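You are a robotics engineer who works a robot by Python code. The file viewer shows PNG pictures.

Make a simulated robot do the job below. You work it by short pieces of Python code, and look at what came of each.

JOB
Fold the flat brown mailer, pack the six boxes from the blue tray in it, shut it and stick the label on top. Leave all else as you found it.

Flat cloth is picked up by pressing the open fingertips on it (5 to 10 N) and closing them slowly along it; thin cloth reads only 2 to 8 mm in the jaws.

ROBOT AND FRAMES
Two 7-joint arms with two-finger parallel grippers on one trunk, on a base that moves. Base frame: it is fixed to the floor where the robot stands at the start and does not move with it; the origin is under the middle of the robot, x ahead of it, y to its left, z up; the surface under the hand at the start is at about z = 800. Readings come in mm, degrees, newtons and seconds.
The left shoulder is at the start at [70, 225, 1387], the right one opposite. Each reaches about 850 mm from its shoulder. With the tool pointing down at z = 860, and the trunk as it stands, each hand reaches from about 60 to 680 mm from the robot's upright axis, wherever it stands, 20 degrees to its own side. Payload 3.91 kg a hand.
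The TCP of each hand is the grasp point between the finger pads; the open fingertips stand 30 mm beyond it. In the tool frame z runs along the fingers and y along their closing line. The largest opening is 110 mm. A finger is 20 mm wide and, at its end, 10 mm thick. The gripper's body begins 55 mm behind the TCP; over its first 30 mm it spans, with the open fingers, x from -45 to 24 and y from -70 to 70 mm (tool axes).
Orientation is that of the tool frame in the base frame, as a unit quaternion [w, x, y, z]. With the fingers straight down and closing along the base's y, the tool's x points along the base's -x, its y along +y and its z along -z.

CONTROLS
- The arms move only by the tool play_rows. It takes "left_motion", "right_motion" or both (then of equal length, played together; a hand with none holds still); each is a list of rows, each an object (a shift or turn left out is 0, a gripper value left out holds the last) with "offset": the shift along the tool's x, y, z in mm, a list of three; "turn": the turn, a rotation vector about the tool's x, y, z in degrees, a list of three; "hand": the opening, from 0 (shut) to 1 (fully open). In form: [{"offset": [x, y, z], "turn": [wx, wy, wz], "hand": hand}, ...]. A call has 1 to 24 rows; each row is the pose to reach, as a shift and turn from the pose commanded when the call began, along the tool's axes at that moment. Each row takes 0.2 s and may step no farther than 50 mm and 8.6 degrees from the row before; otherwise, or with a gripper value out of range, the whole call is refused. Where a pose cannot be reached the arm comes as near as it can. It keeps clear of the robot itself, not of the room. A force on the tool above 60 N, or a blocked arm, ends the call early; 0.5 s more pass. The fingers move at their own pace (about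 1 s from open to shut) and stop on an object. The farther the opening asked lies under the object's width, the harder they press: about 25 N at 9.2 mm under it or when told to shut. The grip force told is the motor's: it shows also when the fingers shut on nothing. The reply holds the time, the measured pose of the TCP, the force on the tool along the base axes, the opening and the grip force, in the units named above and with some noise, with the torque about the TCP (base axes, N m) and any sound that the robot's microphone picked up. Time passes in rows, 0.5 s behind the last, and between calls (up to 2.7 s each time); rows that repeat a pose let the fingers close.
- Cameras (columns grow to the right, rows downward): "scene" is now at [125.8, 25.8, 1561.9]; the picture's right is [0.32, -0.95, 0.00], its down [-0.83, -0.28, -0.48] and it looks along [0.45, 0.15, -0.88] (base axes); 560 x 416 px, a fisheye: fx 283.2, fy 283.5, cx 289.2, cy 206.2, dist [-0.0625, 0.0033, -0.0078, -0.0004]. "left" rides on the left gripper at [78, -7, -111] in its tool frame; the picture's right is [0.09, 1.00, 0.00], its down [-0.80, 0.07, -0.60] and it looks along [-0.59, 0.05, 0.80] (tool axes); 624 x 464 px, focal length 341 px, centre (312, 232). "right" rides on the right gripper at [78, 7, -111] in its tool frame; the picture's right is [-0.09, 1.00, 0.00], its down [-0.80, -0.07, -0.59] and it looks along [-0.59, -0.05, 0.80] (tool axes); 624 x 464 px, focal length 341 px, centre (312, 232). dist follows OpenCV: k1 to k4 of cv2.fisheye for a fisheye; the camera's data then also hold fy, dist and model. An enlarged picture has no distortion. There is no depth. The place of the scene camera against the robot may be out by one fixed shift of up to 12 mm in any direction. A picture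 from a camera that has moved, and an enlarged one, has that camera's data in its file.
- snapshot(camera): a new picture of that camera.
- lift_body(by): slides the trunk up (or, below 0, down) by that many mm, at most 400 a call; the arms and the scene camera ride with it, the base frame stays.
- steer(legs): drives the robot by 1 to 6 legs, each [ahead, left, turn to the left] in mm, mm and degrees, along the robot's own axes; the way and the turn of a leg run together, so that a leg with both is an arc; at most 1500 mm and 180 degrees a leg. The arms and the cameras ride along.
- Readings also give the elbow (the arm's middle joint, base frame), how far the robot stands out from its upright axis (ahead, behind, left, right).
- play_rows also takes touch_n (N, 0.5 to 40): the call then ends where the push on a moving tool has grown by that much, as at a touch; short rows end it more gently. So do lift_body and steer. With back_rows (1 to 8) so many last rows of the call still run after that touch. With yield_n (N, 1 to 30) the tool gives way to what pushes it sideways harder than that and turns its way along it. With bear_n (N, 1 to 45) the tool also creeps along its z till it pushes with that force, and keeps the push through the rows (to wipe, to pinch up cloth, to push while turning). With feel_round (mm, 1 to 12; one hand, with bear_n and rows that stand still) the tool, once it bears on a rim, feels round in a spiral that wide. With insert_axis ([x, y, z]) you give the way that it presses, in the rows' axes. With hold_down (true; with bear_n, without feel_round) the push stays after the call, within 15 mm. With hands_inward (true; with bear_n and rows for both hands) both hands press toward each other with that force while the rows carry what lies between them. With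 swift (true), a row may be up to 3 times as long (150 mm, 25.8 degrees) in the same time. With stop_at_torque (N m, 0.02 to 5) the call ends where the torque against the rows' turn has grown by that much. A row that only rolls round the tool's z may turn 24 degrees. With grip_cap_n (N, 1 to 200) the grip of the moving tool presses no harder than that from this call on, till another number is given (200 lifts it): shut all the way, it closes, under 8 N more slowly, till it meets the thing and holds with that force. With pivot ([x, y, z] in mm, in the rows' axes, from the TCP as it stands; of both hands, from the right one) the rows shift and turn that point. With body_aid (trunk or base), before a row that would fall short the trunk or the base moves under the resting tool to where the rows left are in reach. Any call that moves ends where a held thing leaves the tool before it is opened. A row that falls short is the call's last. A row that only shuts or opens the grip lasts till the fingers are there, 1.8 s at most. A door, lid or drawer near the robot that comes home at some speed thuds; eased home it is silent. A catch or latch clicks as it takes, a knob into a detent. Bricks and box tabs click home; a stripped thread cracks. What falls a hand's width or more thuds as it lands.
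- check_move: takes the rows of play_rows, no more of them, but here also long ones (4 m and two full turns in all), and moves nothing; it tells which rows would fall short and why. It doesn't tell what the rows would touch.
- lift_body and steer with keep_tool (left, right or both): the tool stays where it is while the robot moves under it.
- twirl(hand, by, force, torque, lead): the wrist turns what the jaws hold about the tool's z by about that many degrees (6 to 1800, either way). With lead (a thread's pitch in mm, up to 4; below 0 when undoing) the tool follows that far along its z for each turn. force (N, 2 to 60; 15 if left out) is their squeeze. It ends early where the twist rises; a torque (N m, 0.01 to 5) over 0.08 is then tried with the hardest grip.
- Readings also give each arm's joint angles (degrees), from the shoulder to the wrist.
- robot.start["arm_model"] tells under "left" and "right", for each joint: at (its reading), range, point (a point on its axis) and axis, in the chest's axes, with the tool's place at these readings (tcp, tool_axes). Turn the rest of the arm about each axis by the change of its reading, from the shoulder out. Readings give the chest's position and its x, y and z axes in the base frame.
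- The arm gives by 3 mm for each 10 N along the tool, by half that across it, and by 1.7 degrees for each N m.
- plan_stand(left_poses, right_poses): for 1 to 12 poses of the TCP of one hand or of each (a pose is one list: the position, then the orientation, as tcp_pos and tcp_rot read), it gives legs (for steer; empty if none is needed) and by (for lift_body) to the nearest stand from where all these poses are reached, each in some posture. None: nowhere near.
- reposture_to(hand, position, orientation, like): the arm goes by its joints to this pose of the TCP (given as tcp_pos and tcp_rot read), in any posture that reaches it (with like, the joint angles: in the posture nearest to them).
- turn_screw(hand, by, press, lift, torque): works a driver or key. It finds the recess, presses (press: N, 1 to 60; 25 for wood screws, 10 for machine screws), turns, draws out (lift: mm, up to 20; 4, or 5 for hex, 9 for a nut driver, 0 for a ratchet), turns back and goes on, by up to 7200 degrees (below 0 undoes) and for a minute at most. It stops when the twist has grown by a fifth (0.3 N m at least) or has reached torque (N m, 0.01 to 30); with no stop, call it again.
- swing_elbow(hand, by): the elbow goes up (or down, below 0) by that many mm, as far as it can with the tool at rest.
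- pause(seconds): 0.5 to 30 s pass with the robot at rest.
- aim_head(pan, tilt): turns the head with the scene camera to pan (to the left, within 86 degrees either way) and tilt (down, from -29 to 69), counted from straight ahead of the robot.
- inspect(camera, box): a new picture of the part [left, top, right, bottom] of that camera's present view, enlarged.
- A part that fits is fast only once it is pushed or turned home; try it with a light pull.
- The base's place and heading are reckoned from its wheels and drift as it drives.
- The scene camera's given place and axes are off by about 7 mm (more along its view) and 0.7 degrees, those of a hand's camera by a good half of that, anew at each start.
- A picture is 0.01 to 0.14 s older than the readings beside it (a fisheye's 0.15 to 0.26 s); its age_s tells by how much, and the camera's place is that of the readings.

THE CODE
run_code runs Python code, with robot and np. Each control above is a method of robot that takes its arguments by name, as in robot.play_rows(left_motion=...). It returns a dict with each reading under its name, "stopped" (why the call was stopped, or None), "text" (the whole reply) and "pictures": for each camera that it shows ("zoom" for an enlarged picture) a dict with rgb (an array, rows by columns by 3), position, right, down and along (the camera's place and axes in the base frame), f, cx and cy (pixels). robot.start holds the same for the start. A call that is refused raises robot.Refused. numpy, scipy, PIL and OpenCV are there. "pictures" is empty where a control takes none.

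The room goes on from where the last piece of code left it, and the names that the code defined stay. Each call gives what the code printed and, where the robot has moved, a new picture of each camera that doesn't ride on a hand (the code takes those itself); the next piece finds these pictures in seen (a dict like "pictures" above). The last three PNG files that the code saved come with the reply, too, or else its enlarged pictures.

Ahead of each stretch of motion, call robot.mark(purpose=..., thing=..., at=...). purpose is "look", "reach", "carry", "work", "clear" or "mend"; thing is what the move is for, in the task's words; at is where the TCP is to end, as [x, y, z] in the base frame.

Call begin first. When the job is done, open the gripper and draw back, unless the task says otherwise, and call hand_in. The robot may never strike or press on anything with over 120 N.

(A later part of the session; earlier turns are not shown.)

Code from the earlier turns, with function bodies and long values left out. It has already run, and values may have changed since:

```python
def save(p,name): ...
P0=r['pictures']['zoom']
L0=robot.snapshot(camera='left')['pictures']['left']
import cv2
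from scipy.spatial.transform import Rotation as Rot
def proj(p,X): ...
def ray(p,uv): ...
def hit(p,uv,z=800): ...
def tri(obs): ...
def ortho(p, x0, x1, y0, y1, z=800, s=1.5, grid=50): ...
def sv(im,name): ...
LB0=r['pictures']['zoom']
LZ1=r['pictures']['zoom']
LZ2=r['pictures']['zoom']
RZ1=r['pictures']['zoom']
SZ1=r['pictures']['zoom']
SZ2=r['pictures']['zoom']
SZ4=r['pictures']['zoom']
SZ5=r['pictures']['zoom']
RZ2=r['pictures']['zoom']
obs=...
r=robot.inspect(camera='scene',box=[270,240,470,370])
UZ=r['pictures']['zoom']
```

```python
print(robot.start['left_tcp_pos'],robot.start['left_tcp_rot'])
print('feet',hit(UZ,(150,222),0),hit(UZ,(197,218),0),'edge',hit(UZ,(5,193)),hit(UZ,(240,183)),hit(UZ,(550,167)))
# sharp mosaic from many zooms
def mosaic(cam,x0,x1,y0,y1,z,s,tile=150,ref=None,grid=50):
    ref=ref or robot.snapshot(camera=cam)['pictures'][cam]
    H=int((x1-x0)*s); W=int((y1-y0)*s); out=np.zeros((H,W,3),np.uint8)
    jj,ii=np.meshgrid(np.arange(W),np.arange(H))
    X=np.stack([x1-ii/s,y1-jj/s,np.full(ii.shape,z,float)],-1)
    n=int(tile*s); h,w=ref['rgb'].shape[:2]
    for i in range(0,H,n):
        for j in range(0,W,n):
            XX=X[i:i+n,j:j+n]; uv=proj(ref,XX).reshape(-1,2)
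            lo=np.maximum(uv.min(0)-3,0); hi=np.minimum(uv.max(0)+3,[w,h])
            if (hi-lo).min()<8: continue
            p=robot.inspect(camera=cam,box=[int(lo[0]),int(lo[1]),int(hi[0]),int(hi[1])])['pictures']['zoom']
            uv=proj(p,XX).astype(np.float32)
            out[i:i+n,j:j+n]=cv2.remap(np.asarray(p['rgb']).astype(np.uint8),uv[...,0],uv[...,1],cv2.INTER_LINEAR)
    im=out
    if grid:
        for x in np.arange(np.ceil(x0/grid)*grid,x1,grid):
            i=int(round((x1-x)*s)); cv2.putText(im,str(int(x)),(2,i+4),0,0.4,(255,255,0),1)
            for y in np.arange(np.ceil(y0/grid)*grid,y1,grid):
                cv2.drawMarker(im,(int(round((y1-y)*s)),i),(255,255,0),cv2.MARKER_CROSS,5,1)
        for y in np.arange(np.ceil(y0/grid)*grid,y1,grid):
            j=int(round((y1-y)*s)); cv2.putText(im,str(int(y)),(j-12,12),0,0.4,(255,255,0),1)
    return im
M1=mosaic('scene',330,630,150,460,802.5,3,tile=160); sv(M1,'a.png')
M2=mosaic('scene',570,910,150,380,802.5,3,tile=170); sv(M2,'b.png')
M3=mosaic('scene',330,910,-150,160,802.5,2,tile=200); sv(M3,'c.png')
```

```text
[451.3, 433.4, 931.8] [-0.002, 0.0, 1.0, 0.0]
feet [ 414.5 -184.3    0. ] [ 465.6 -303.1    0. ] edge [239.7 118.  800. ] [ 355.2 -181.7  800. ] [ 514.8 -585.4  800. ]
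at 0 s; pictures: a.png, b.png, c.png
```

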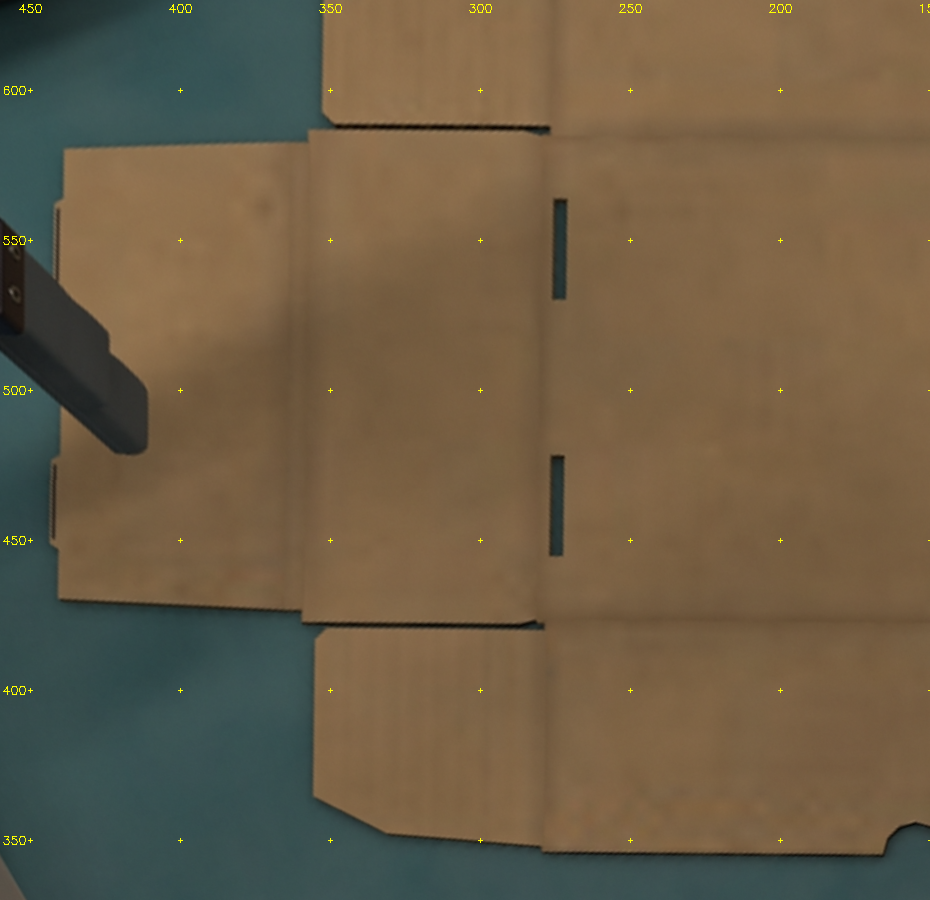

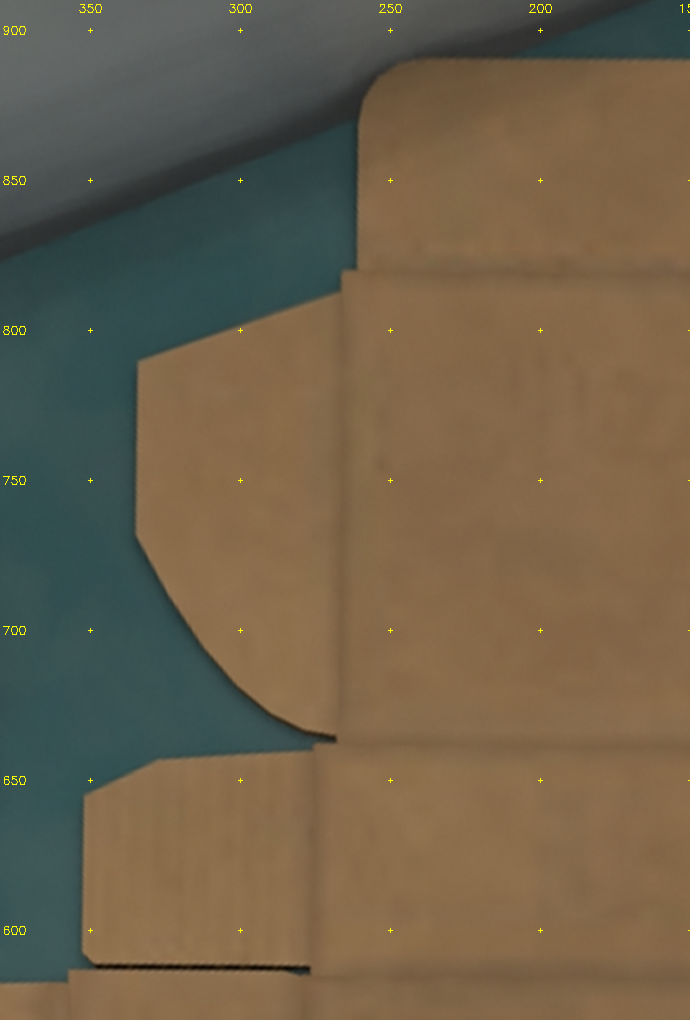

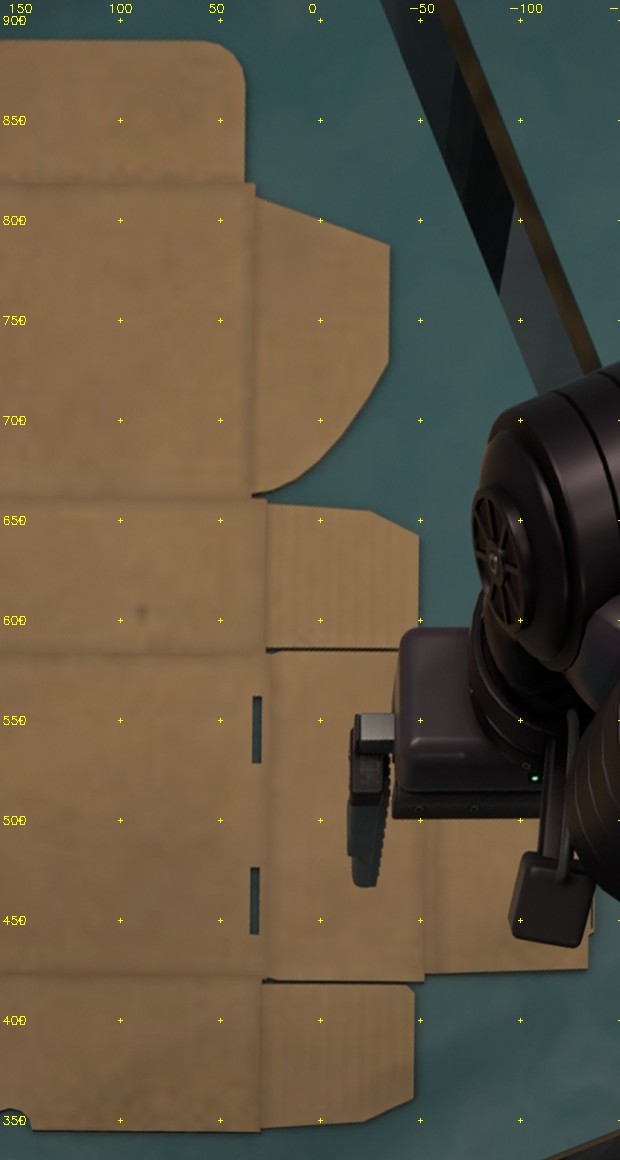

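```python
from scipy.spatial.transform import Slerp
from scipy.optimize import least_squares
def q2R(q): return Rot.from_quat([q[1],q[2],q[3],q[0]]).as_matrix()
def R2q(R):
    q=Rot.from_matrix(R).as_quat(); return [float(q[3]),float(q[0]),float(q[1]),float(q[2])]
def Rx(a): return Rot.from_euler('x',a,degrees=True).as_matrix()
def Ry(a): return Rot.from_euler('y',a,degrees=True).as_matrix()
def Rz(a): return Rot.from_euler('z',a,degrees=True).as_matrix()
RD=np.diag([-1.,1,-1])
V=lambda *a: np.array(a,float)
ST={'r':robot.start}
CMD={}
def meas(h,r=None):
    r=r or ST['r']; return np.array(r[h+'_tcp_pos'],float),q2R(r[h+'_tcp_rot'])
for h in('left','right'):
    p,R=meas(h); CMD[h]=[p,R,1.0]
AM=robot.start['arm_model']
def fk(h,q):
    m=AM[h]; R=np.eye(3); t=np.zeros(3); pts=[]
    for i in range(7):
        a=np.array(m['axis'][i]); a=a/np.linalg.norm(a); c=np.array(m['point'][i])
        pts.append(R@c+t)
        Ri=Rot.from_rotvec(a*np.radians(q[i]-m['at'][i])).as_matrix()
        t=R@(c-Ri@c)+t; R=R@Ri
    return R@np.array(m['tcp'])+t, R@np.array(m['tool_axes']).T, np.array(pts)
def ik(h,p,R,chest,q0=None,w=0.02):
    m=AM[h]; rg=np.array(m['range']); q0=np.array(q0 if q0 is not None else m['at'],float)
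    q0=np.clip(q0,rg[:,0]+3,rg[:,1]-3); pc=np.asarray(p)-chest
    def f(q):
        a,B,_=fk(h,q); return np.r_[a-pc,np.degrees(Rot.from_matrix(R@B.T).as_rotvec())*3,w*(q-q0)]
    s=least_squares(f,q0,bounds=(rg[:,0]+2,rg[:,1]-2))
    return s.x,np.linalg.norm(s.fun[:3]),np.linalg.norm(s.fun[3:6])/3,fk(h,s.x)[2]+chest
def brief(r):
    s='t=%.1f stopped=%s'%(r['clock'],r['stopped'])
    for h in('left','right'):
        p,R=meas(h,r); e=np.degrees(Rot.from_matrix(R@CMD[h][1].T).as_rotvec())
        s+='\n %s p=%s dp=%s dR=%s F=%s T=%s w=%.1f g=%.1f q=%s el=%s'%(h[0],p,p-CMD[h][0],e,r[h+'_contact_force'],r[h+'_torque'],r[h+'_gripper_width'],r[h+'_grip_force'],np.round(r[h+'_joint angles']).astype(int).tolist(),np.round(r[h+'_elbow']).astype(int).tolist())
    known=('clock','left_','right_','trunk travel','robot x','stands out','chest ','head pan')
    for l in r['text'].split('\n'):
        if l and (not l.startswith(known) or 'mean' in l): s+='\n  > '+l
    print(s)
def rows_for(h,poses):
    p0,R0,_=CMD[h]; out=[]
    for p,R,g in poses:
        d={'offset':[float(x) for x in R0.T@(p-p0)],'turn':[float(x) for x in np.degrees(Rot.from_matrix(R0.T@R).as_rotvec())]}
        if g is not None: d['hand']=float(np.clip(g,0,1))
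        out.append(d)
    return out
LOG=[]
def play(left=None,right=None,quiet=False,**kw):
    a={}
    if left is not None: a['left_motion']=rows_for('left',left)
    if right is not None: a['right_motion']=rows_for('right',right)
    r=robot.play_rows(**a,**kw); ST['r']=r; LOG.append(r)
    for h,P in(('left',left),('right',right)):
        if P is None: continue
        g=[x[2] for x in P if x[2] is not None]; g=g[-1] if g else CMD[h][2]
        CMD[h]=[np.array(P[-1][0]),np.array(P[-1][1]),g]
    if not quiet: brief(r)
    if r['stopped'] or 'bear_n' in kw or 'yield_n' in kw:
        for h,P in(('left',left),('right',right)):
            if P is not None: sync(h)
    return r
def sync(h):
    p,R=meas(h); F=np.array(ST['r'][h+'_contact_force']); Fl=R.T@F
    d=R@(Fl*V(.15,.15,.3)) if np.linalg.norm(F)>1.5 else 0
    e=np.degrees(Rot.from_matrix(R@CMD[h][1].T).magnitude())
    CMD[h][0]=p-d
    if e>1.5: CMD[h][1]=R
def path(h,wps,step=35,rstep=7.5,n=None,start=None,blend=0.0):
    # wps: list of (p,R,g); returns evenly timed poses, corners rounded by blend (in rows)
    s=start or CMD[h]; K=[(np.array(s[0],float),s[1],s[2])]
    for p,R,g in wps: K.append((np.array(p,float) if p is not None else K[-1][0],R if R is not None else K[-1][1],g if g is not None else K[-1][2]))
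    L=[max(np.linalg.norm(b[0]-a[0])/step,np.degrees(Rot.from_matrix(a[1].T@b[1]).magnitude())/rstep,abs(b[2]-a[2])/0.25,1e-3) for a,b in zip(K,K[1:])]
    T=np.r_[0,np.cumsum(L)]; n=n or int(np.ceil(T[-1]-1e-6))
    sl=Slerp(T,Rot.from_matrix([k[1] for k in K])); P=np.array([k[0] for k in K]); G=[k[2] for k in K]
    ip=lambda t: np.array([np.interp(t,T,P[:,j]) for j in range(3)])
    out=[]
    for t in np.linspace(0,T[-1],n+1)[1:]:
        b=min(blend,t,T[-1]-t); p=np.mean([ip(t+u*b) for u in np.linspace(-1,1,9)],0)
        out.append((p,sl(min(t,T[-1])).as_matrix(),float(np.interp(t,T,G))))
    return out
def chk(left=None,right=None):
    a={}
    if left is not None: a['left_motion']=rows_for('left',left)
    if right is not None: a['right_motion']=rows_for('right',right)
    r=robot.check_move(**a); print(r['text']); return r
def snap(c,name=None):
    p=robot.snapshot(camera=c)['pictures'][c]
    if name: save(p,name)
    return p
def zoom(c,box,name=None):
    p=robot.inspect(camera=c,box=[int(b) for b in box])['pictures']['zoom']
    if name: save(p,name)
    return p
def zoom_at(c,X,half,name=None):
    ref=snap(c); uv=proj(ref,X); h,w=ref['rgb'].shape[:2]
    return zoom(c,[max(uv[0]-half,0),max(uv[1]-half,0),min(uv[0]+half,w),min(uv[1]+half,h)],name)
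def mark(purpose,thing,at): robot.mark(purpose=purpose,thing=thing,at=[float(x) for x in at])
chk(left=path('left',[(CMD['left'][0]+V(0,-100,0),None,None)]))
print('poster corner',hit(L0,(443,151)),hit(L0,(623,76)), 'scene BL',hit(P0,(255,459)))
# poster plane: rectangle fit
def fitposter():
    BL=hit(P0,(255,459))+V(7,5,0); BR=hit(L0,(443,151)); u=(BR-BL)/np.linalg.norm(BR-BL)
    for uv,B in(((113,249),BL),((473,202),BR)):
        d=ray(P0,uv); o=P0['position']+V(7,5,0); t=((B-o)@u)/(d@u); print('top',o+t*d,'bottom',B)
fitposter()
for uv in [(188,429),(430,428),(448,252)]: print('stand foot',hit(LB0,uv))
```

```text
every row is in reach
poster corner [466.7 531.5 800. ] [405.  633.6 800. ] scene BL [249.7 889.4 800. ]
top [ 388.7  970.8 1056.9] bottom [256.7 894.4 800. ]
top [ 594.5  605.5 1060.9] bottom [466.7 531.5 800. ]
stand foot [610.1 522.4 800. ]
stand foot [646.5 416.8 800. ]
stand foot [748.6 453.7 800. ]
at 0 s; pictures: scene
```

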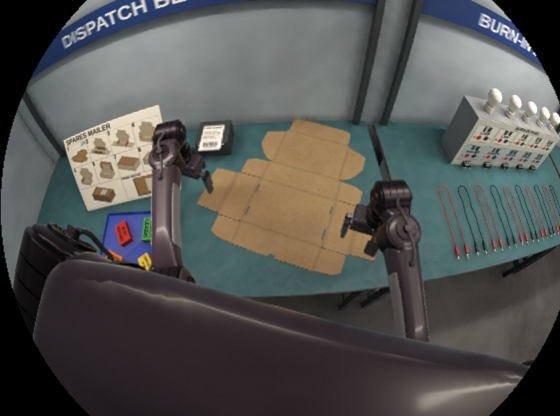

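```python
mark('reach','flat brown mailer',CMD['left'][0])
r=robot.steer(legs=[[0,158,0]],keep_tool='both'); ST['r']=r; brief(r); print(r['text'])
```

```text
t=1.0 stopped=None
 l p=[450.  430.8 931.7] dp=[-1.3 -2.6 -0.1] dR=[0. 0. 0.] F=[0.2, -0.2, 0.6] T=[0.01, 0.0, 0.01] w=110.1 g=0.0 q=[8, 4, 29, 89, -3, -98, -26] el=[129, 261, 1094]
 r p=[437.6 -75.  931.6] dp=[-0.7 -2.2 -0.9] dR=[ 0.1  0.  -0. ] F=[0.6, 0.8, 0.0] T=[0.0, -0.02, 0.01] w=110.0 g=0.1 q=[2, -1, -21, 96, -1, -99, 22] el=[99, -208, 1088]
  > cut short: leg 1
clock: 1.0
left_tcp_pos: [450.0, 430.8, 931.7]
left_tcp_rot: [-0.002, 0.0, 1.0, 0.0]
left_contact_force: [0.2, -0.2, 0.6]
left_torque: [0.01, 0.0, 0.01]
left_gripper_width: 110.1
left_grip_force: 0.0
left_joint angles: [8.3, 4.0, 28.6, 88.6, -3.1, -97.8, -25.8]
left_elbow: [129.1, 260.7, 1093.9]
right_tcp_pos: [437.6, -75.0, 931.6]
right_tcp_rot: [-0.001, 0.0, 1.0, 0.001]
right_contact_force: [0.6, 0.8, 0.0]
right_torque: [0.0, -0.02, 0.01]
right_gripper_width: 110.0
right_grip_force: 0.1
right_joint angles: [2.3, -1.0, -21.4, 96.2, -0.8, -98.7, 22.2]
right_elbow: [99.4, -207.5, 1088.0]
trunk travel left (down, up): [-882.0, 58.0]
robot x, y, heading: [0.6, 5.5, -0.0]
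stands out: [500.0, 265.0, 496.0, 284.0]
chest position: [4.9, 5.1, 1386.1]
chest axes: [[1.0, 0.0, -0.0031], [0.0, 1.0, -0.0003], [0.0031, 0.0003, 1.0]]
head pan, tilt: [18.7, 61.2]
cut short: leg 1
at 1 s; pictures: scene
```

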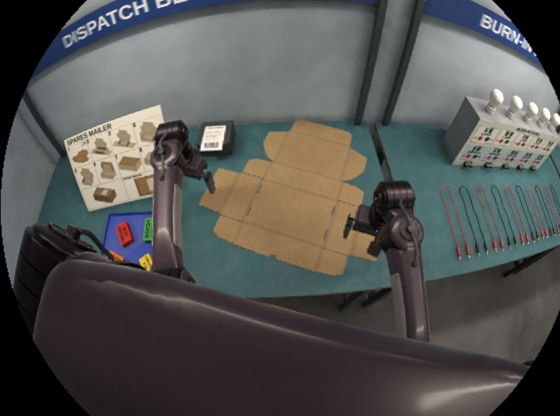

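```python
for h in('left','right'): CMD[h][0]=meas(h)[0]
def tcp(R,pt,loc): return np.asarray(pt,float)-R@np.asarray(loc,float)
chest=np.array(ST['r']['chest position'])
RL1=Ry(-2.5)@Rz(-90)@RD; RH1=Rx(20)@Rz(90)@RD
tests={'Lfront0':('left',tcp(RL1,(345,190,800),(0,-55,30)),RL1),'Lfront1':('left',tcp(RL1,(465,190,860),(0,-10,30)),RL1),
'Rhold':('right',tcp(RH1,(550,100,802),(10,0,30)),RH1),'Lbackear':('left',V(635,304,830),RD),'Rbackear':('right',V(635,12,830),RD),
'Lbackear_far':('left',V(615,310,830),Rz(-90)@RD),'Lside':('left',V(511,395,830),RD),'Rside':('right',V(511,-80,830),RD),'Rtop':('right',V(511,40,960),RD),'Ltop':('left',V(511,280,960),RD)}
for drop in (100,150,200):
    print('drop',drop)
    for k,(h,p,R) in tests.items():
        q,e,er,pts=ik(h,p,R,chest-V(0,0,drop)); print('  ',k,q,'%.1f %.1f'%(e,er),pts[3])
```

```text
drop 100
   Lfront0 [ -9.4  -5.    3.7 107.9 -35.1 -97.2 -59.7] 0.0 0.0 [ 42.6 203.9 988.4]
   Lfront1 [   6.5   -8.6    6.2  100.8  -32.6 -106.7  -64.1] 0.0 0.0 [125.  186.4 994.1]
   Rhold [ 33.5 -18.2  -9.6  47.1 -37.8 -74.4 -34.9] 0.0 0.0 [ 244.3 -124.4 1060.9]
   Lbackear [ 41.    4.3   5.8  43.    5.1 -84.4 -12.2] 0.0 0.0 [ 282.5  253.4 1075. ]
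   Rbackear [ 60.2 -19.7 -11.    7.4  -0.  -68.9  22.5] 2.6 0.9 [ 324.6 -116.4 1164.5]
   Lbackear_far [ 37.2   8.4   7.8  48.3 -28.7 -85.9 -72.7] 0.0 0.0 [ 266.1  275.5 1063.3]
   Lside [ 16.5   6.1  19.9  77.5  -0.6 -95.2 -20.2] 0.0 0.0 [ 174.   267.6 1007.2]
   Rside [ 15.2  -4.9 -16.7  79.7  -1.9 -95.8  19.3] 0.0 0.0 [ 168.1 -190.  1003.6]
   Rtop [  26.8  -14.7  -27.7   80.8    1.7 -111.3   29.6] 0.0 0.0 [ 217.1 -136.2 1037.9]
   Ltop [  15.9    1.8    6.4   99.9   -0.  -113.    -6.6] 5.3 3.1 [ 172.8  240.5 1004.3]
drop 150
   Lfront0 [  -8.3   -9.3    4.7  114.9  -31.8 -105.7  -65.5] 0.0 0.0 [ 48.5 181.9 940.6]
   Lfront1 [   8.    -2.2   -3.8  107.3   -4.6 -113.   -81.8] 0.2 0.1 [132.9 215.9 942.9]
   Rhold [ 33.  -21.   -4.9  54.7 -45.  -83.5 -29.7] 0.0 0.0 [ 240.1 -112.1 1013.3]
   Lbackear [ 39.8   4.6   5.3  52.9   4.  -93.1 -11. ] 0.0 0.0 [ 278.   254.9 1020.7]
   Rbackear [ 51.7 -17.9 -13.7  30.1  -0.5 -84.2  22.9] 0.0 0.0 [ 306.  -124.5 1076.4]
   Lbackear_far [ 37.2   6.2  12.6  56.6 -32.6 -95.1 -71.3] 0.0 0.0 [ 266.8  265.7 1012. ]
   Lside [  17.5    6.3   20.1   84.1   -1.3 -102.9  -19.8] 0.0 0.0 [178.9 268.7 959.2]
   Rside [  16.2   -5.3  -16.6   86.3   -1.5 -103.5   18.9] 0.0 0.0 [ 173.  -187.6  955.6]
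   Rtop [  27.7  -15.4  -26.9   86.3    0.  -113.    30.7] 9.6 4.8 [ 220.3 -132.7  991.1]
   Ltop [  15.9    1.8    6.4  106.6   -0.  -113.    -6.6] 15.7 9.8 [173.  240.5 954.3]
drop 200
   Lfront0 [  -6.5   -4.1   -2.5  121.3  -11.3 -113.   -77.7] 0.0 0.0 [ 57.6 206.6 887.2]
   Lfront1 [   7.8   -0.6   -5.6  114.3   -0.1 -113.   -84.3] 10.4 6.8 [131.8 223.6 892.5]
   Rhold [ 42.1 -21.   -1.   49.4 -74.8 -85.2  -0.5] 0.0 0.0 [ 273.8 -113.4  992.8]
   Lbackear [  40.6    5.     5.1   59.6    2.7 -100.6   -9.8] 0.0 0.0 [280.7 256.6 973.5]
   Rbackear [ 50.1 -17.6 -14.2  40.7  -0.1 -93.2  22.5] 0.0 0.0 [ 301.8 -125.9 1019.6]
   Lbackear_far [  38.7    3.6   16.5   62.9  -33.7 -103.6  -72.2] 0.0 0.0 [273.3 253.5 966.2]
   Lside [  19.7    6.8   20.1   89.3   -1.8 -110.3  -19.5] 0.0 0.0 [189.4 271.4 913.9]
   Rside [  18.4   -6.   -16.4   91.4   -1.1 -110.9   18.5] 0.0 0.0 [ 183.7 -183.9  910.2]
   Rtop [  28.6  -15.9  -26.6   91.5    0.  -113.    30.7] 20.7 11.1 [ 224.1 -130.4  944.4]
   Ltop [  16.9    1.9    6.4  112.1   -0.  -113.    -6.6] 25.3 16.3 [177.8 241.1 906.2]
at 1 s; pictures: none, as the robot has not moved
```

```python
PQ=lambda p,R:[float(x) for x in p]+R2q(R)
Lp=[PQ(p,R) for k,(h,p,R) in tests.items() if h=='left']; Rp=[PQ(p,R) for k,(h,p,R) in tests.items() if h=='right']
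r=robot.plan_stand(left_poses=Lp,right_poses=Rp); print(r['text'])
r=robot.plan_stand(left_poses=Lp,right_poses=Rp+[PQ(V(511,200,830),RD),PQ(V(600,150,830),RD)]); print(r['text'])
r=robot.plan_stand(left_poses=Lp,right_poses=[PQ(V(511,330,830),RD)]); print(r['text'])
r=robot.plan_stand(left_poses=[PQ(V(800,300,830),RD)],right_poses=[PQ(V(800,0,830),RD)]); print(r['text'])
Lr=snap('left','l.png'); Rr=snap('right','r.png')
print(hit(Lr,(335,101),802),hit(L0,(335,101),802))
```

```text
legs: [[225.0, 75.0, 0.0]]
by: 0.0
legs: [[150.0, 150.0, 0.0]]
by: -100.0
legs: [[75.0, 225.0, 0.0]]
by: -300.0
legs: [[225.0, 75.0, 0.0]]
by: -300.0
[437.1 445.9 802. ] [437.  445.6 802. ]
at 1 s; pictures: scene, l.png, r.png
```

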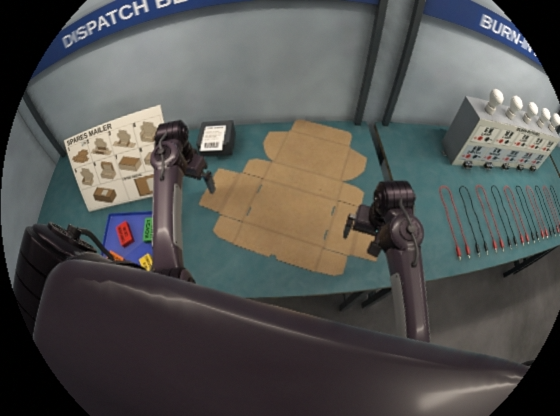

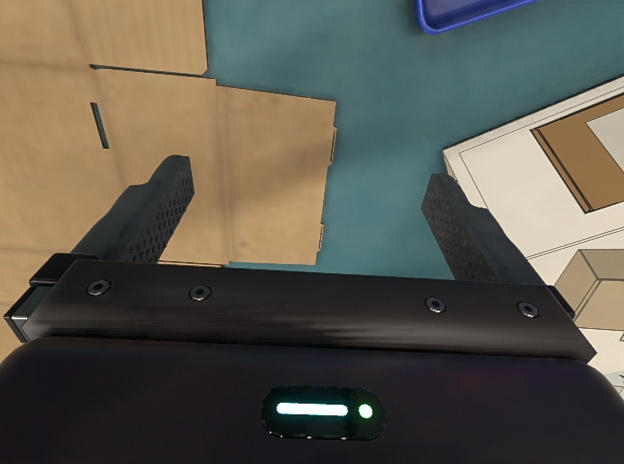

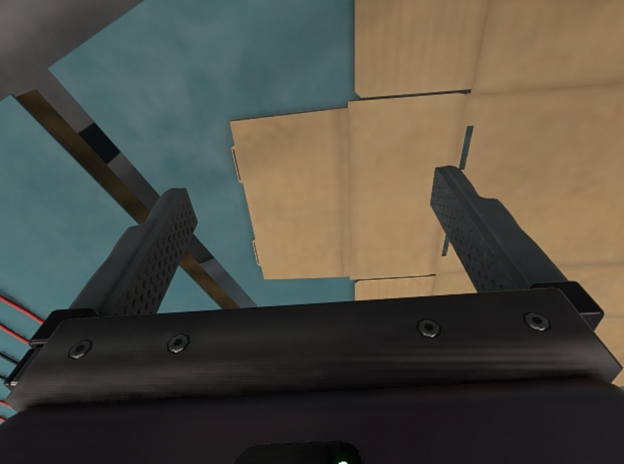

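```python
tests['Lfront0']=('left',tcp(RL1,(345,205,800),(0,-55,30)),RL1); tests['Lfront1']=('left',tcp(RL1,(465,205,860),(0,-10,30)),RL1)
tests['Rhold']=('right',tcp(RH1,(550,115,802),(10,0,30)),RH1)
for sh in ((25,152,-60),(25,152,-90)):
    print(sh)
    for k,(h,p,R) in tests.items():
        q,e,er,pts=ik(h,p,R,chest+V(*sh)); print('  ',k,q,'%.1f %.1f'%(e,er),pts[3])
SH=V(25,152,-70)
pl=tcp(RL1,(343,205,828),(0,-55,30))-SH; pr=tcp(RH1,(550,115,825),(10,0,30))-SH
print(pl,pr)
n=14
PL=path('left',[(pl,RL1,1.0)],n=n); PR=path('right',[(pr,RH1,0.45)],n=n)
chk(left=PL,right=PR)
```

```text
(25, 152, -60)
   Lfront0 [ -5.1   3.4 -26.   98.6 -25.7 -90.5 -38.1] 0.0 0.0 [  87.7  389.8 1026.4]
   Lfront1 [  5.6  -5.8 -17.6  93.5 -28.5 -99.5 -43.9] 0.0 0.0 [ 144.4  344.4 1032.3]
   Rhold [ 22.8  -8.6   3.   60.3 -57.  -77.  -33.1] 0.0 0.0 [ 229.8  -25.5 1060.8]
   Lbackear [ 35.7  -6.7  -5.8  44.4  11.7 -80.6  -2.9] 0.0 0.0 [ 286.4  344.  1097.3]
   Rbackear [ 35.8  -4.2  -7.3  44.8  -5.4 -81.   13.7] 0.0 0.0 [ 287.5  -44.9 1096.1]
   Lbackear_far [ 31.6  -0.9  -6.7  51.6 -23.1 -82.8 -60.9] 0.0 0.0 [ 270.6  373.8 1082.4]
   Lside [  6.7   0.2   0.7  84.5   6.4 -91.4  -7.1] 0.0 0.0 [ 151.3  382.1 1031.3]
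   Rside [  6.7   0.2   3.2  84.6  -8.9 -91.5   5.7] 0.0 0.0 [ 151.5  -71.4 1030.9]
   Rtop [  12.2   -3.6  -13.8   98.3   -1.6 -111.2   15.7] 0.0 0.0 [ 178.9  -45.4 1038.4]
   Ltop [  12.3   -2.   -14.7   98.7    3.7 -111.3   11.4] 0.0 0.0 [ 179.2  365.4 1038.4]
(25, 152, -90)
   Lfront0 [ -6.2   0.8 -23.7 103.2 -27.7 -95.6 -38.9] 0.0 0.0 [ 82.4 377.1 996.4]
   Lfront1 [   5.7   -8.3  -16.2   97.3  -28.8 -104.5  -45.3] 0.0 0.0 [ 144.9  332.3 1004.1]
   Rhold [ 21.  -14.7   9.9  67.4 -54.4 -86.6 -39.7] 0.0 0.0 [ 218.9    3.4 1031.9]
   Lbackear [ 34.3  -5.9  -7.2  51.6  11.1 -86.4  -1.8] 0.0 0.0 [ 280.8  347.6 1062.2]
   Rbackear [ 34.4  -4.3  -6.8  51.8  -5.3 -86.6  13.3] 0.0 0.0 [ 281.6  -44.5 1061.4]
   Lbackear_far [ 30.8  -1.7  -4.2  57.5 -26.1 -88.3 -59.4] 0.0 0.0 [ 267.   370.3 1050. ]
   Lside [  6.7   0.5   0.7  89.3   4.9 -96.2  -5.6] 0.0 0.0 [ 151.4  384.  1001.4]
   Rside [  6.8  -0.3   3.4  89.3  -7.6 -96.3   4.2] 0.0 0.0 [ 151.7  -68.5 1000.9]
   Rtop [  12.8   -3.3  -14.4  102.1    0.  -113.    14.8] 4.1 2.5 [ 181.6  -46.8 1009.1]
   Ltop [  12.4   -3.1  -13.3  102.5    0.  -113.    13.6] 4.1 2.5 [ 180.   360.2 1008.9]
[371.6  53.  930.4] [525.  -37.9 926.6]
right hand would fall short: row 7, 8, 9, 10, 11, 12, 13, 14 (row 7: the arm would meet the robot's body; short by 6.0 mm and 6.0 degrees; another posture of the arm reaches the last pose; with body_aid the robot looks for a place from which the rows are in reach)
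at 1 s; pictures: scene
```

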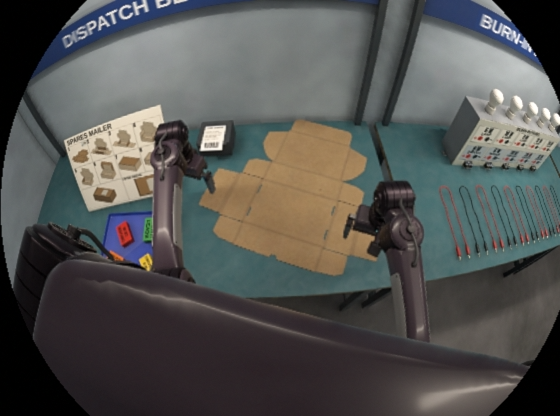

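```python
print('right only'); chk(right=PR)
print('no rot'); chk(right=path('right',[(pr,RD,0.45)],n=14))
print('yaw only'); chk(right=path('right',[(pr,Rz(90)@RD,0.45)],n=14))
print('lean only'); chk(right=path('right',[(pr,Rx(20)@RD,0.45)],n=14))
print('yaw -90 lean'); chk(right=path('right',[(pr,Rx(20)@Rz(-90)@RD,0.45)],n=14))
print('left only'); chk(left=PL)
```

```text
right only
right hand would fall short: row 7, 8, 9, 10, 11, 12, 13, 14 (row 7: the arm would meet the robot's body; short by 6.0 mm and 6.0 degrees; another posture of the arm reaches the last pose; with body_aid the robot looks for a place from which the rows are in reach)
no rot
every row is in reach
yaw only
right hand would fall short: row 5, 6, 7, 8, 9, 10, 11, 12, 13, 14 (row 5: the arm would meet the robot's body; short by 5.0 mm and 5.0 degrees; another posture of the arm reaches the last pose; with body_aid the robot looks for a place from which the rows are in reach)
lean only
right hand would fall short: row 6, 7, 8, 9, 10, 11, 12, 13, 14 (row 6: the arm would meet the robot's body; short by 6.0 mm and 1.0 degrees; another posture of the arm reaches the last pose; with body_aid the robot looks for a place from which the rows are in reach)
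yaw -90 lean
right hand would fall short: row 7, 8, 9, 10, 11, 12, 13, 14 (row 7: the arm would meet the robot's body; short by 7.0 mm and 7.0 degrees; another posture of the arm reaches the last pose; with body_aid the robot looks for a place from which the rows are in reach)
left only
every row is in reach
at 1 s; pictures: scene
```

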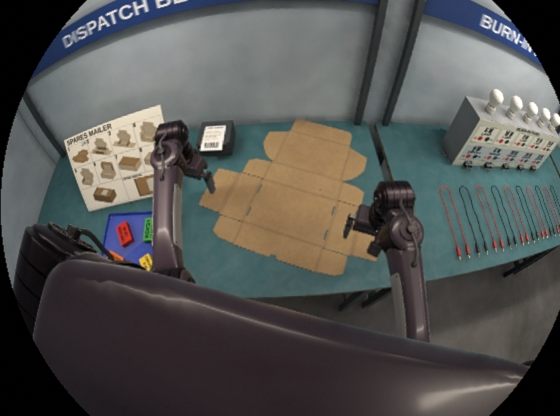

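```python
def ik2(h,p,R,j2=15,chest=None,q0=None):
    chest=np.array(ST['r']['chest position']) if chest is None else chest
    m=AM[h]; rg=np.array(m['range']); q0=np.array(q0 if q0 is not None else ST['r'][h+'_joint angles'],float)
    q0=np.clip(q0,rg[:,0]+3,rg[:,1]-3); pc=np.asarray(p)-chest
    def f(q):
        a,B,_=fk(h,q); return np.r_[a-pc,np.degrees(Rot.from_matrix(R@B.T).as_rotvec())*3,0.05*(q[1]-j2),0.001*(q-q0)]
    s=least_squares(f,q0,bounds=(rg[:,0]+2,rg[:,1]-2))
    return s.x,np.linalg.norm(s.fun[:3]),np.linalg.norm(s.fun[3:6])/3,fk(h,s.x)[2]+chest
def repost(h,p,R,q):
    r=robot.reposture_to(hand=h,position=[float(x) for x in p],orientation=R2q(R),like=[float(x) for x in q]); ST['r']=r
    CMD[h][0]=np.array(p,float); CMD[h][1]=R; brief(r); return r
q,e,er,pts=ik2('right',pr,RH1,j2=14); print(q,e,er,pts[3])
qa=np.array(ST['r']['right_joint angles'])
for s in np.linspace(0,1,6): print(fk('right',qa+(q-qa)*s)[0]+chest)
assert e<1
mark('reach','flat brown mailer',pr)
repost('right',pr,RH1,q)
PL=path('left',[(pl,RL1,1.0)],n=13); PR=path('right',[(None,None,0.45)],n=13)
c=chk(left=PL,right=PR)
if 'every row is in reach' in c['text']:
    mark('reach','front wall of the mailer',pl)
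    play(left=PL,right=PR)
```

```text
[ 41.8  13.9 -42.9  59.8 -76.2 -35.2  16.5] 4.4644919633419344e-05 3.368062033029966e-05 [ 278.5 -280.1 1177.2]
[436.4 -76.4 933.5]
[496.5 -49.8 933.1]
[534.5 -21.1 932.3]
[548.9  -3.9 927.6]
[543.6  -8.5 922.6]
[525.  -37.9 926.6]
t=4.0 stopped=None
 l p=[448.8 433.3 931.1] dp=[-1.2  2.5 -0.6] dR=[0. 0. 0.] F=[0.1, -0.5, -0.2] T=[-0.01, -0.02, -0.01] w=110.1 g=0.1 q=[8, 4, 29, 89, -3, -98, -26] el=[132, 261, 1095]
 r p=[524.9 -37.  926.1] dp=[-0.1  0.9 -0.5] dR=[0.1 0.1 0.2] F=[-1.3, -1.2, -0.3] T=[0.02, 0.03, 0.01] w=110.0 g=0.0 q=[42, 15, -43, 61, -77, -35, 17] el=[277, -283, 1177]
every row is in reach
t=7.2 stopped=None
 l p=[373.3  55.3 930.4] dp=[1.7 2.3 0. ] dR=[-0.1 -0.2  0.2] F=[-0.1, 0.0, 0.0] T=[0.03, 0.02, 0.0] w=110.1 g=0.1 q=[-7, 0, -23, 105, -29, -97, -38] el=[53, 225, 1085]
 r p=[524.5 -39.9 926.6] dp=[-0.5 -2.  -0. ] dR=[ 0.2 -0.   0.2] F=[-0.5, 0.7, -0.4] T=[0.0, 0.01, 0.03] w=49.7 g=0.1 q=[42, 15, -43, 61, -76, -35, 17] el=[277, -283, 1177]
  > left joints allow a turn about the tool's z of: [90.0, -20.0]
  > right joints allow a turn about the tool's z of: [190.0, -250.0]
at 7 s; pictures: scene
```

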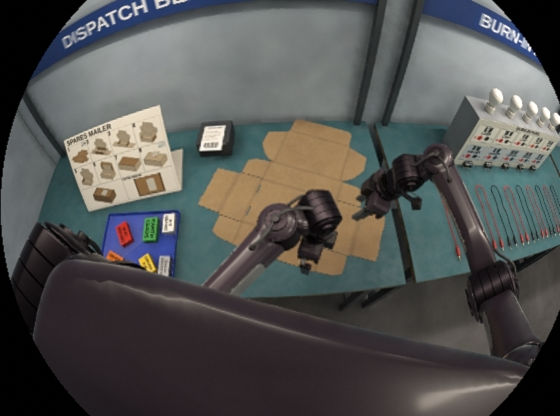

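```python
print(ST['r']['text'])
TR1=zoom('scene',[100,205,185,282],'a.png')
PO1=zoom('scene',[125,135,190,200],'b.png')
PO2=zoom('scene',[132,112,178,158],'c.png')
BK1=zoom('scene',[185,105,395,290])
LB1=zoom('scene',[188,113,242,165])
```

```text
clock: 7.2
left_tcp_pos: [373.3, 55.3, 930.4]
left_tcp_rot: [0.017, 0.706, 0.708, 0.016]
left_contact_force: [-0.1, 0.0, 0.0]
left_torque: [0.03, 0.02, 0.0]
left_gripper_width: 110.1
left_grip_force: 0.1
left_joint angles: [-6.9, 0.5, -23.3, 105.1, -28.9, -96.8, -38.1]
left_elbow: [52.8, 224.6, 1085.1]
right_tcp_pos: [524.5, -39.9, 926.6]
right_tcp_rot: [-0.124, 0.697, -0.695, -0.124]
right_contact_force: [-0.5, 0.7, -0.4]
right_torque: [0.0, 0.01, 0.03]
right_gripper_width: 49.7
right_grip_force: 0.1
right_joint angles: [41.7, 14.8, -43.2, 61.2, -76.4, -34.6, 17.1]
right_elbow: [277.0, -283.0, 1177.0]
left joints allow a turn about the tool's z of: [90.0, -20.0]
right joints allow a turn about the tool's z of: [190.0, -250.0]
trunk travel left (down, up): [-882.0, 58.0]
robot x, y, heading: [0.6, 5.5, -0.0]
stands out: [588.0, 265.0, 286.0, 368.0]
chest position: [4.9, 6.0, 1387.0]
chest axes: [[1.0, 0.0001, -0.0034], [-0.0001, 1.0, 0.0003], [0.0034, -0.0003, 1.0]]
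head pan, tilt: [18.7, 61.2]
at 7 s; pictures: a.png, b.png, c.png
```

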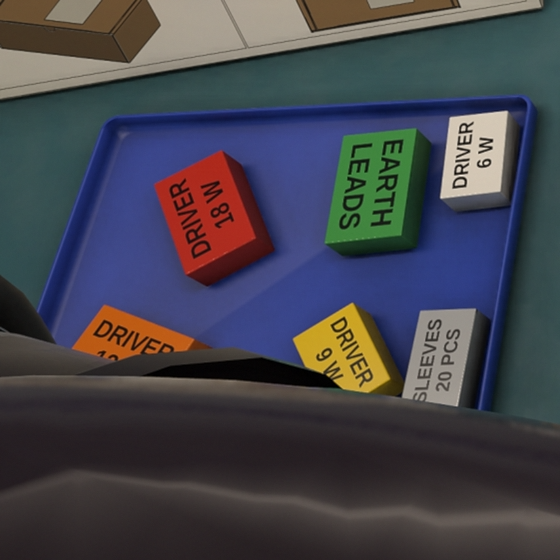

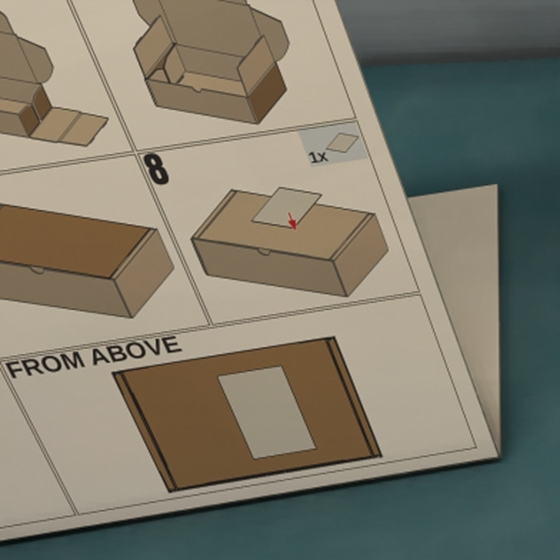

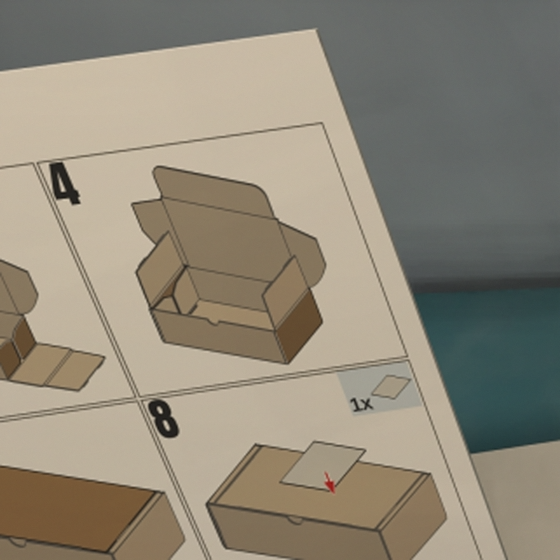

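```python
mark('reach','flat brown mailer',pl+V(25,152,0))
r=robot.steer(legs=[[25,152,0]]); ST['r']=r
for h in('left','right'): CMD[h][0]=meas(h)[0]
brief(r); print(r['robot x, y, heading'],r['chest position'],r['chest axes'])
L1=snap('left','l.png'); R1=snap('right','r.png')
```

```text
t=9.2 stopped=None
 l p=[398.  206.1 930.7] dp=[0. 0. 0.] dR=[-0.  -0.3  0.2] F=[0.3, 0.2, 0.4] T=[-0.01, 0.0, 0.0] w=110.1 g=0.1 q=[-7, 0, -23, 105, -29, -97, -38] el=[78, 373, 1088]
 r p=[551.7 113.4 924.9] dp=[0. 0. 0.] dR=[0.2 0.1 0.3] F=[-0.2, 0.3, 0.0] T=[0.0, 0.01, 0.0] w=49.7 g=0.0 q=[42, 15, -43, 61, -76, -35, 17] el=[304, -132, 1175]
[25.6, 156.7, -0.1] [30.5, 156.7, 1386.8] [[1.0, 0.0024, -0.0036], [-0.0024, 1.0, -0.0002], [0.0036, 0.0002, 1.0]]
at 9 s; pictures: scene, l.png, r.png
```

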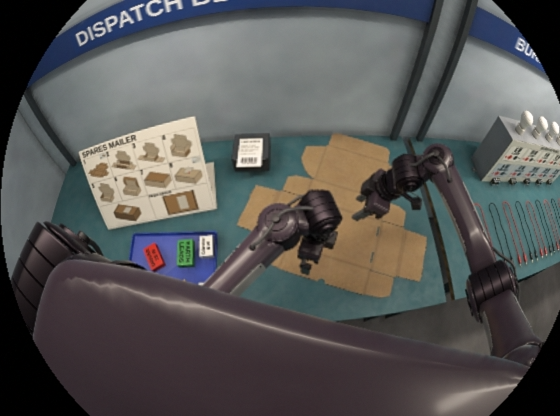

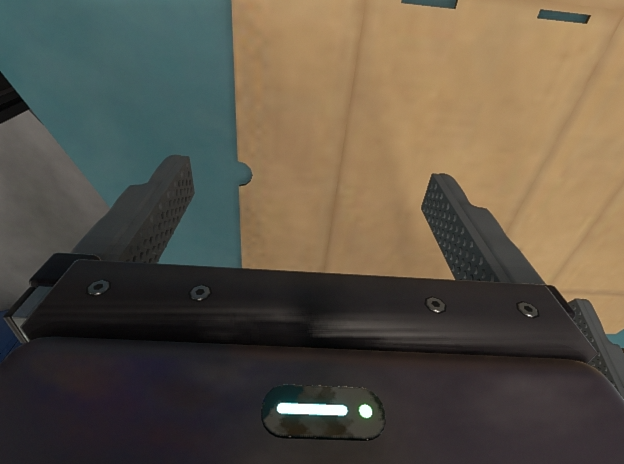

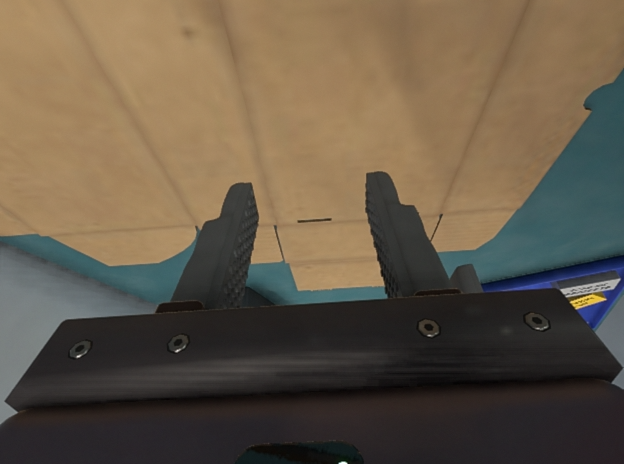

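```python
A_,B_,HW=80.5,126.5,77.5
BOX=dict(c=V(511.5,158,802),yaw=-0.45)
ANG=dict(F=0,B=0,FL=0,FR=0,BL=0,BR=0,L1=0,L2=0,L3=0,R1=0,R2=0,R3=0,lid=0,DL=0,DR=0,T=0)
def Tm(R=np.eye(3),t=(0,0,0)):
    T=np.eye(4); T[:3,:3]=R; T[:3,3]=t; return T
def frames(ang=None,box=None):
    a=dict(ANG); a.update(ang or {}); box=box or BOX
    B=Tm(box.get('R',np.eye(3))@Rz(box['yaw']),box['c']); f={'base':B}
    # each panel frame: x outward from its crease, z = inner face normal
    ch=lambda P,t,dirn,an: P@Tm(Rz(dirn),t)@Tm(Ry(-an))
    f['F']=ch(B,(-A_,0,0),180,a['F']); f['B']=ch(B,(A_,0,0),0,a['B'])
    f['FL']=ch(f['F'],(0,-124.7,0),-90,a['FL']); f['FR']=ch(f['F'],(0,124.7,0),90,a['FR'])
    f['BL']=ch(f['B'],(0,124.7,0),90,a['BL']); f['BR']=ch(f['B'],(0,-124.7,0),-90,a['BR'])
    for s,sg in(('L',1),('R',-1)):
        f[s+'1']=ch(B,(0,sg*B_,0),90*sg,a[s+'1']); f[s+'2']=ch(f[s+'1'],(78.5,0,0),0,a[s+'2']); f[s+'3']=ch(f[s+'2'],(5.5,0,0),0,a[s+'3'])
    f['lid']=ch(f['B'],(HW,0,0),0,a['lid']); f['DL']=ch(f['lid'],(0,116.7,0),90,a['DL']); f['DR']=ch(f['lid'],(0,-116.7,0),-90,a['DR']); f['T']=ch(f['lid'],(157.5,0,0),0,a['T'])
    return f
ear=np.array([(0,3),(72.5,3),(76.5,7),(76.5,59.5),(52,71.8),(0,75.5)])
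dust=np.array([(0,2),(10,4),(21,9),(33,18.5),(45,32),(56,49),(68,69),(67.5,127.5),(0,151)])
mir=lambda P:P*[1,-1]
rect=lambda l,h:np.array([(0,-h),(l,-h),(l,h),(0,h)])
POLY=dict(base=np.array([(-A_,-B_),(A_,-B_),(A_,B_),(-A_,B_)]),F=rect(HW,124.7),B=rect(HW,124.7),FL=ear,FR=mir(ear),BL=mir(ear),BR=ear,
 lid=rect(157.5,116.7),DL=mir(dust),DR=dust,T=np.array([(0,-111.5),(50,-111.5),(64,-106),(70.5,-92),(70.5,92),(64,106),(50,111.5),(0,111.5)]))
for s in 'LR':
    POLY[s+'1']=rect(78.5,82.2); POLY[s+'2']=rect(5.5,78); POLY[s+'3']=np.array([(0,-78),(76,-75),(76,-58),(79,-56),(79,-29),(76,-27),(76,27),(79,29),(79,56),(76,58),(76,75),(0,78)])
SLOTS=[np.array([(sx*26,sy*118.5),(sx*59.5,sy*118.5),(sx*59.5,sy*123),(sx*26,sy*123)]) for sx in(1,-1) for sy in(1,-1)]
def W(T,pt):
    pt=np.asarray(pt,float)
    if pt.shape[-1]==2: pt=np.concatenate([pt,np.zeros(pt.shape[:-1]+(1,))],-1)
    return pt@T[:3,:3].T+T[:3,3]
def overlay(p,name,ang=None,box=None,k=1.6,off=(0,0,0),only=None):
    im=cv2.resize(np.asarray(p['rgb']).astype(np.uint8),None,fx=k,fy=k,interpolation=cv2.INTER_CUBIC); f=frames(ang,box)
    L=[W(f[n],P) for n,P in POLY.items() if only is None or n in only]+[W(f['base'],s) for s in SLOTS]
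    for P in L:
        for a,b in zip(P,np.roll(P,-1,0)):
            X=a+(b-a)*np.linspace(0,1,8)[:,None]+np.array(off)
            if ((X-p['position'])@p['along']).min()<20: continue
            uv=(proj(p,X)+0.5)*k-0.5
            cv2.polylines(im,[np.int32(np.round(uv*8))],False,(0,255,0),1,cv2.LINE_AA,3)
    sv(im,name)
overlay(L1,'a.png'); overlay(R1,'b.png'); Z=zoom('scene',[230,125,440,305]); overlay(Z,'c.png',off=(-8,-5.5,0))
```

```text
at 9 s; pictures: a.png, b.png, c.png
```

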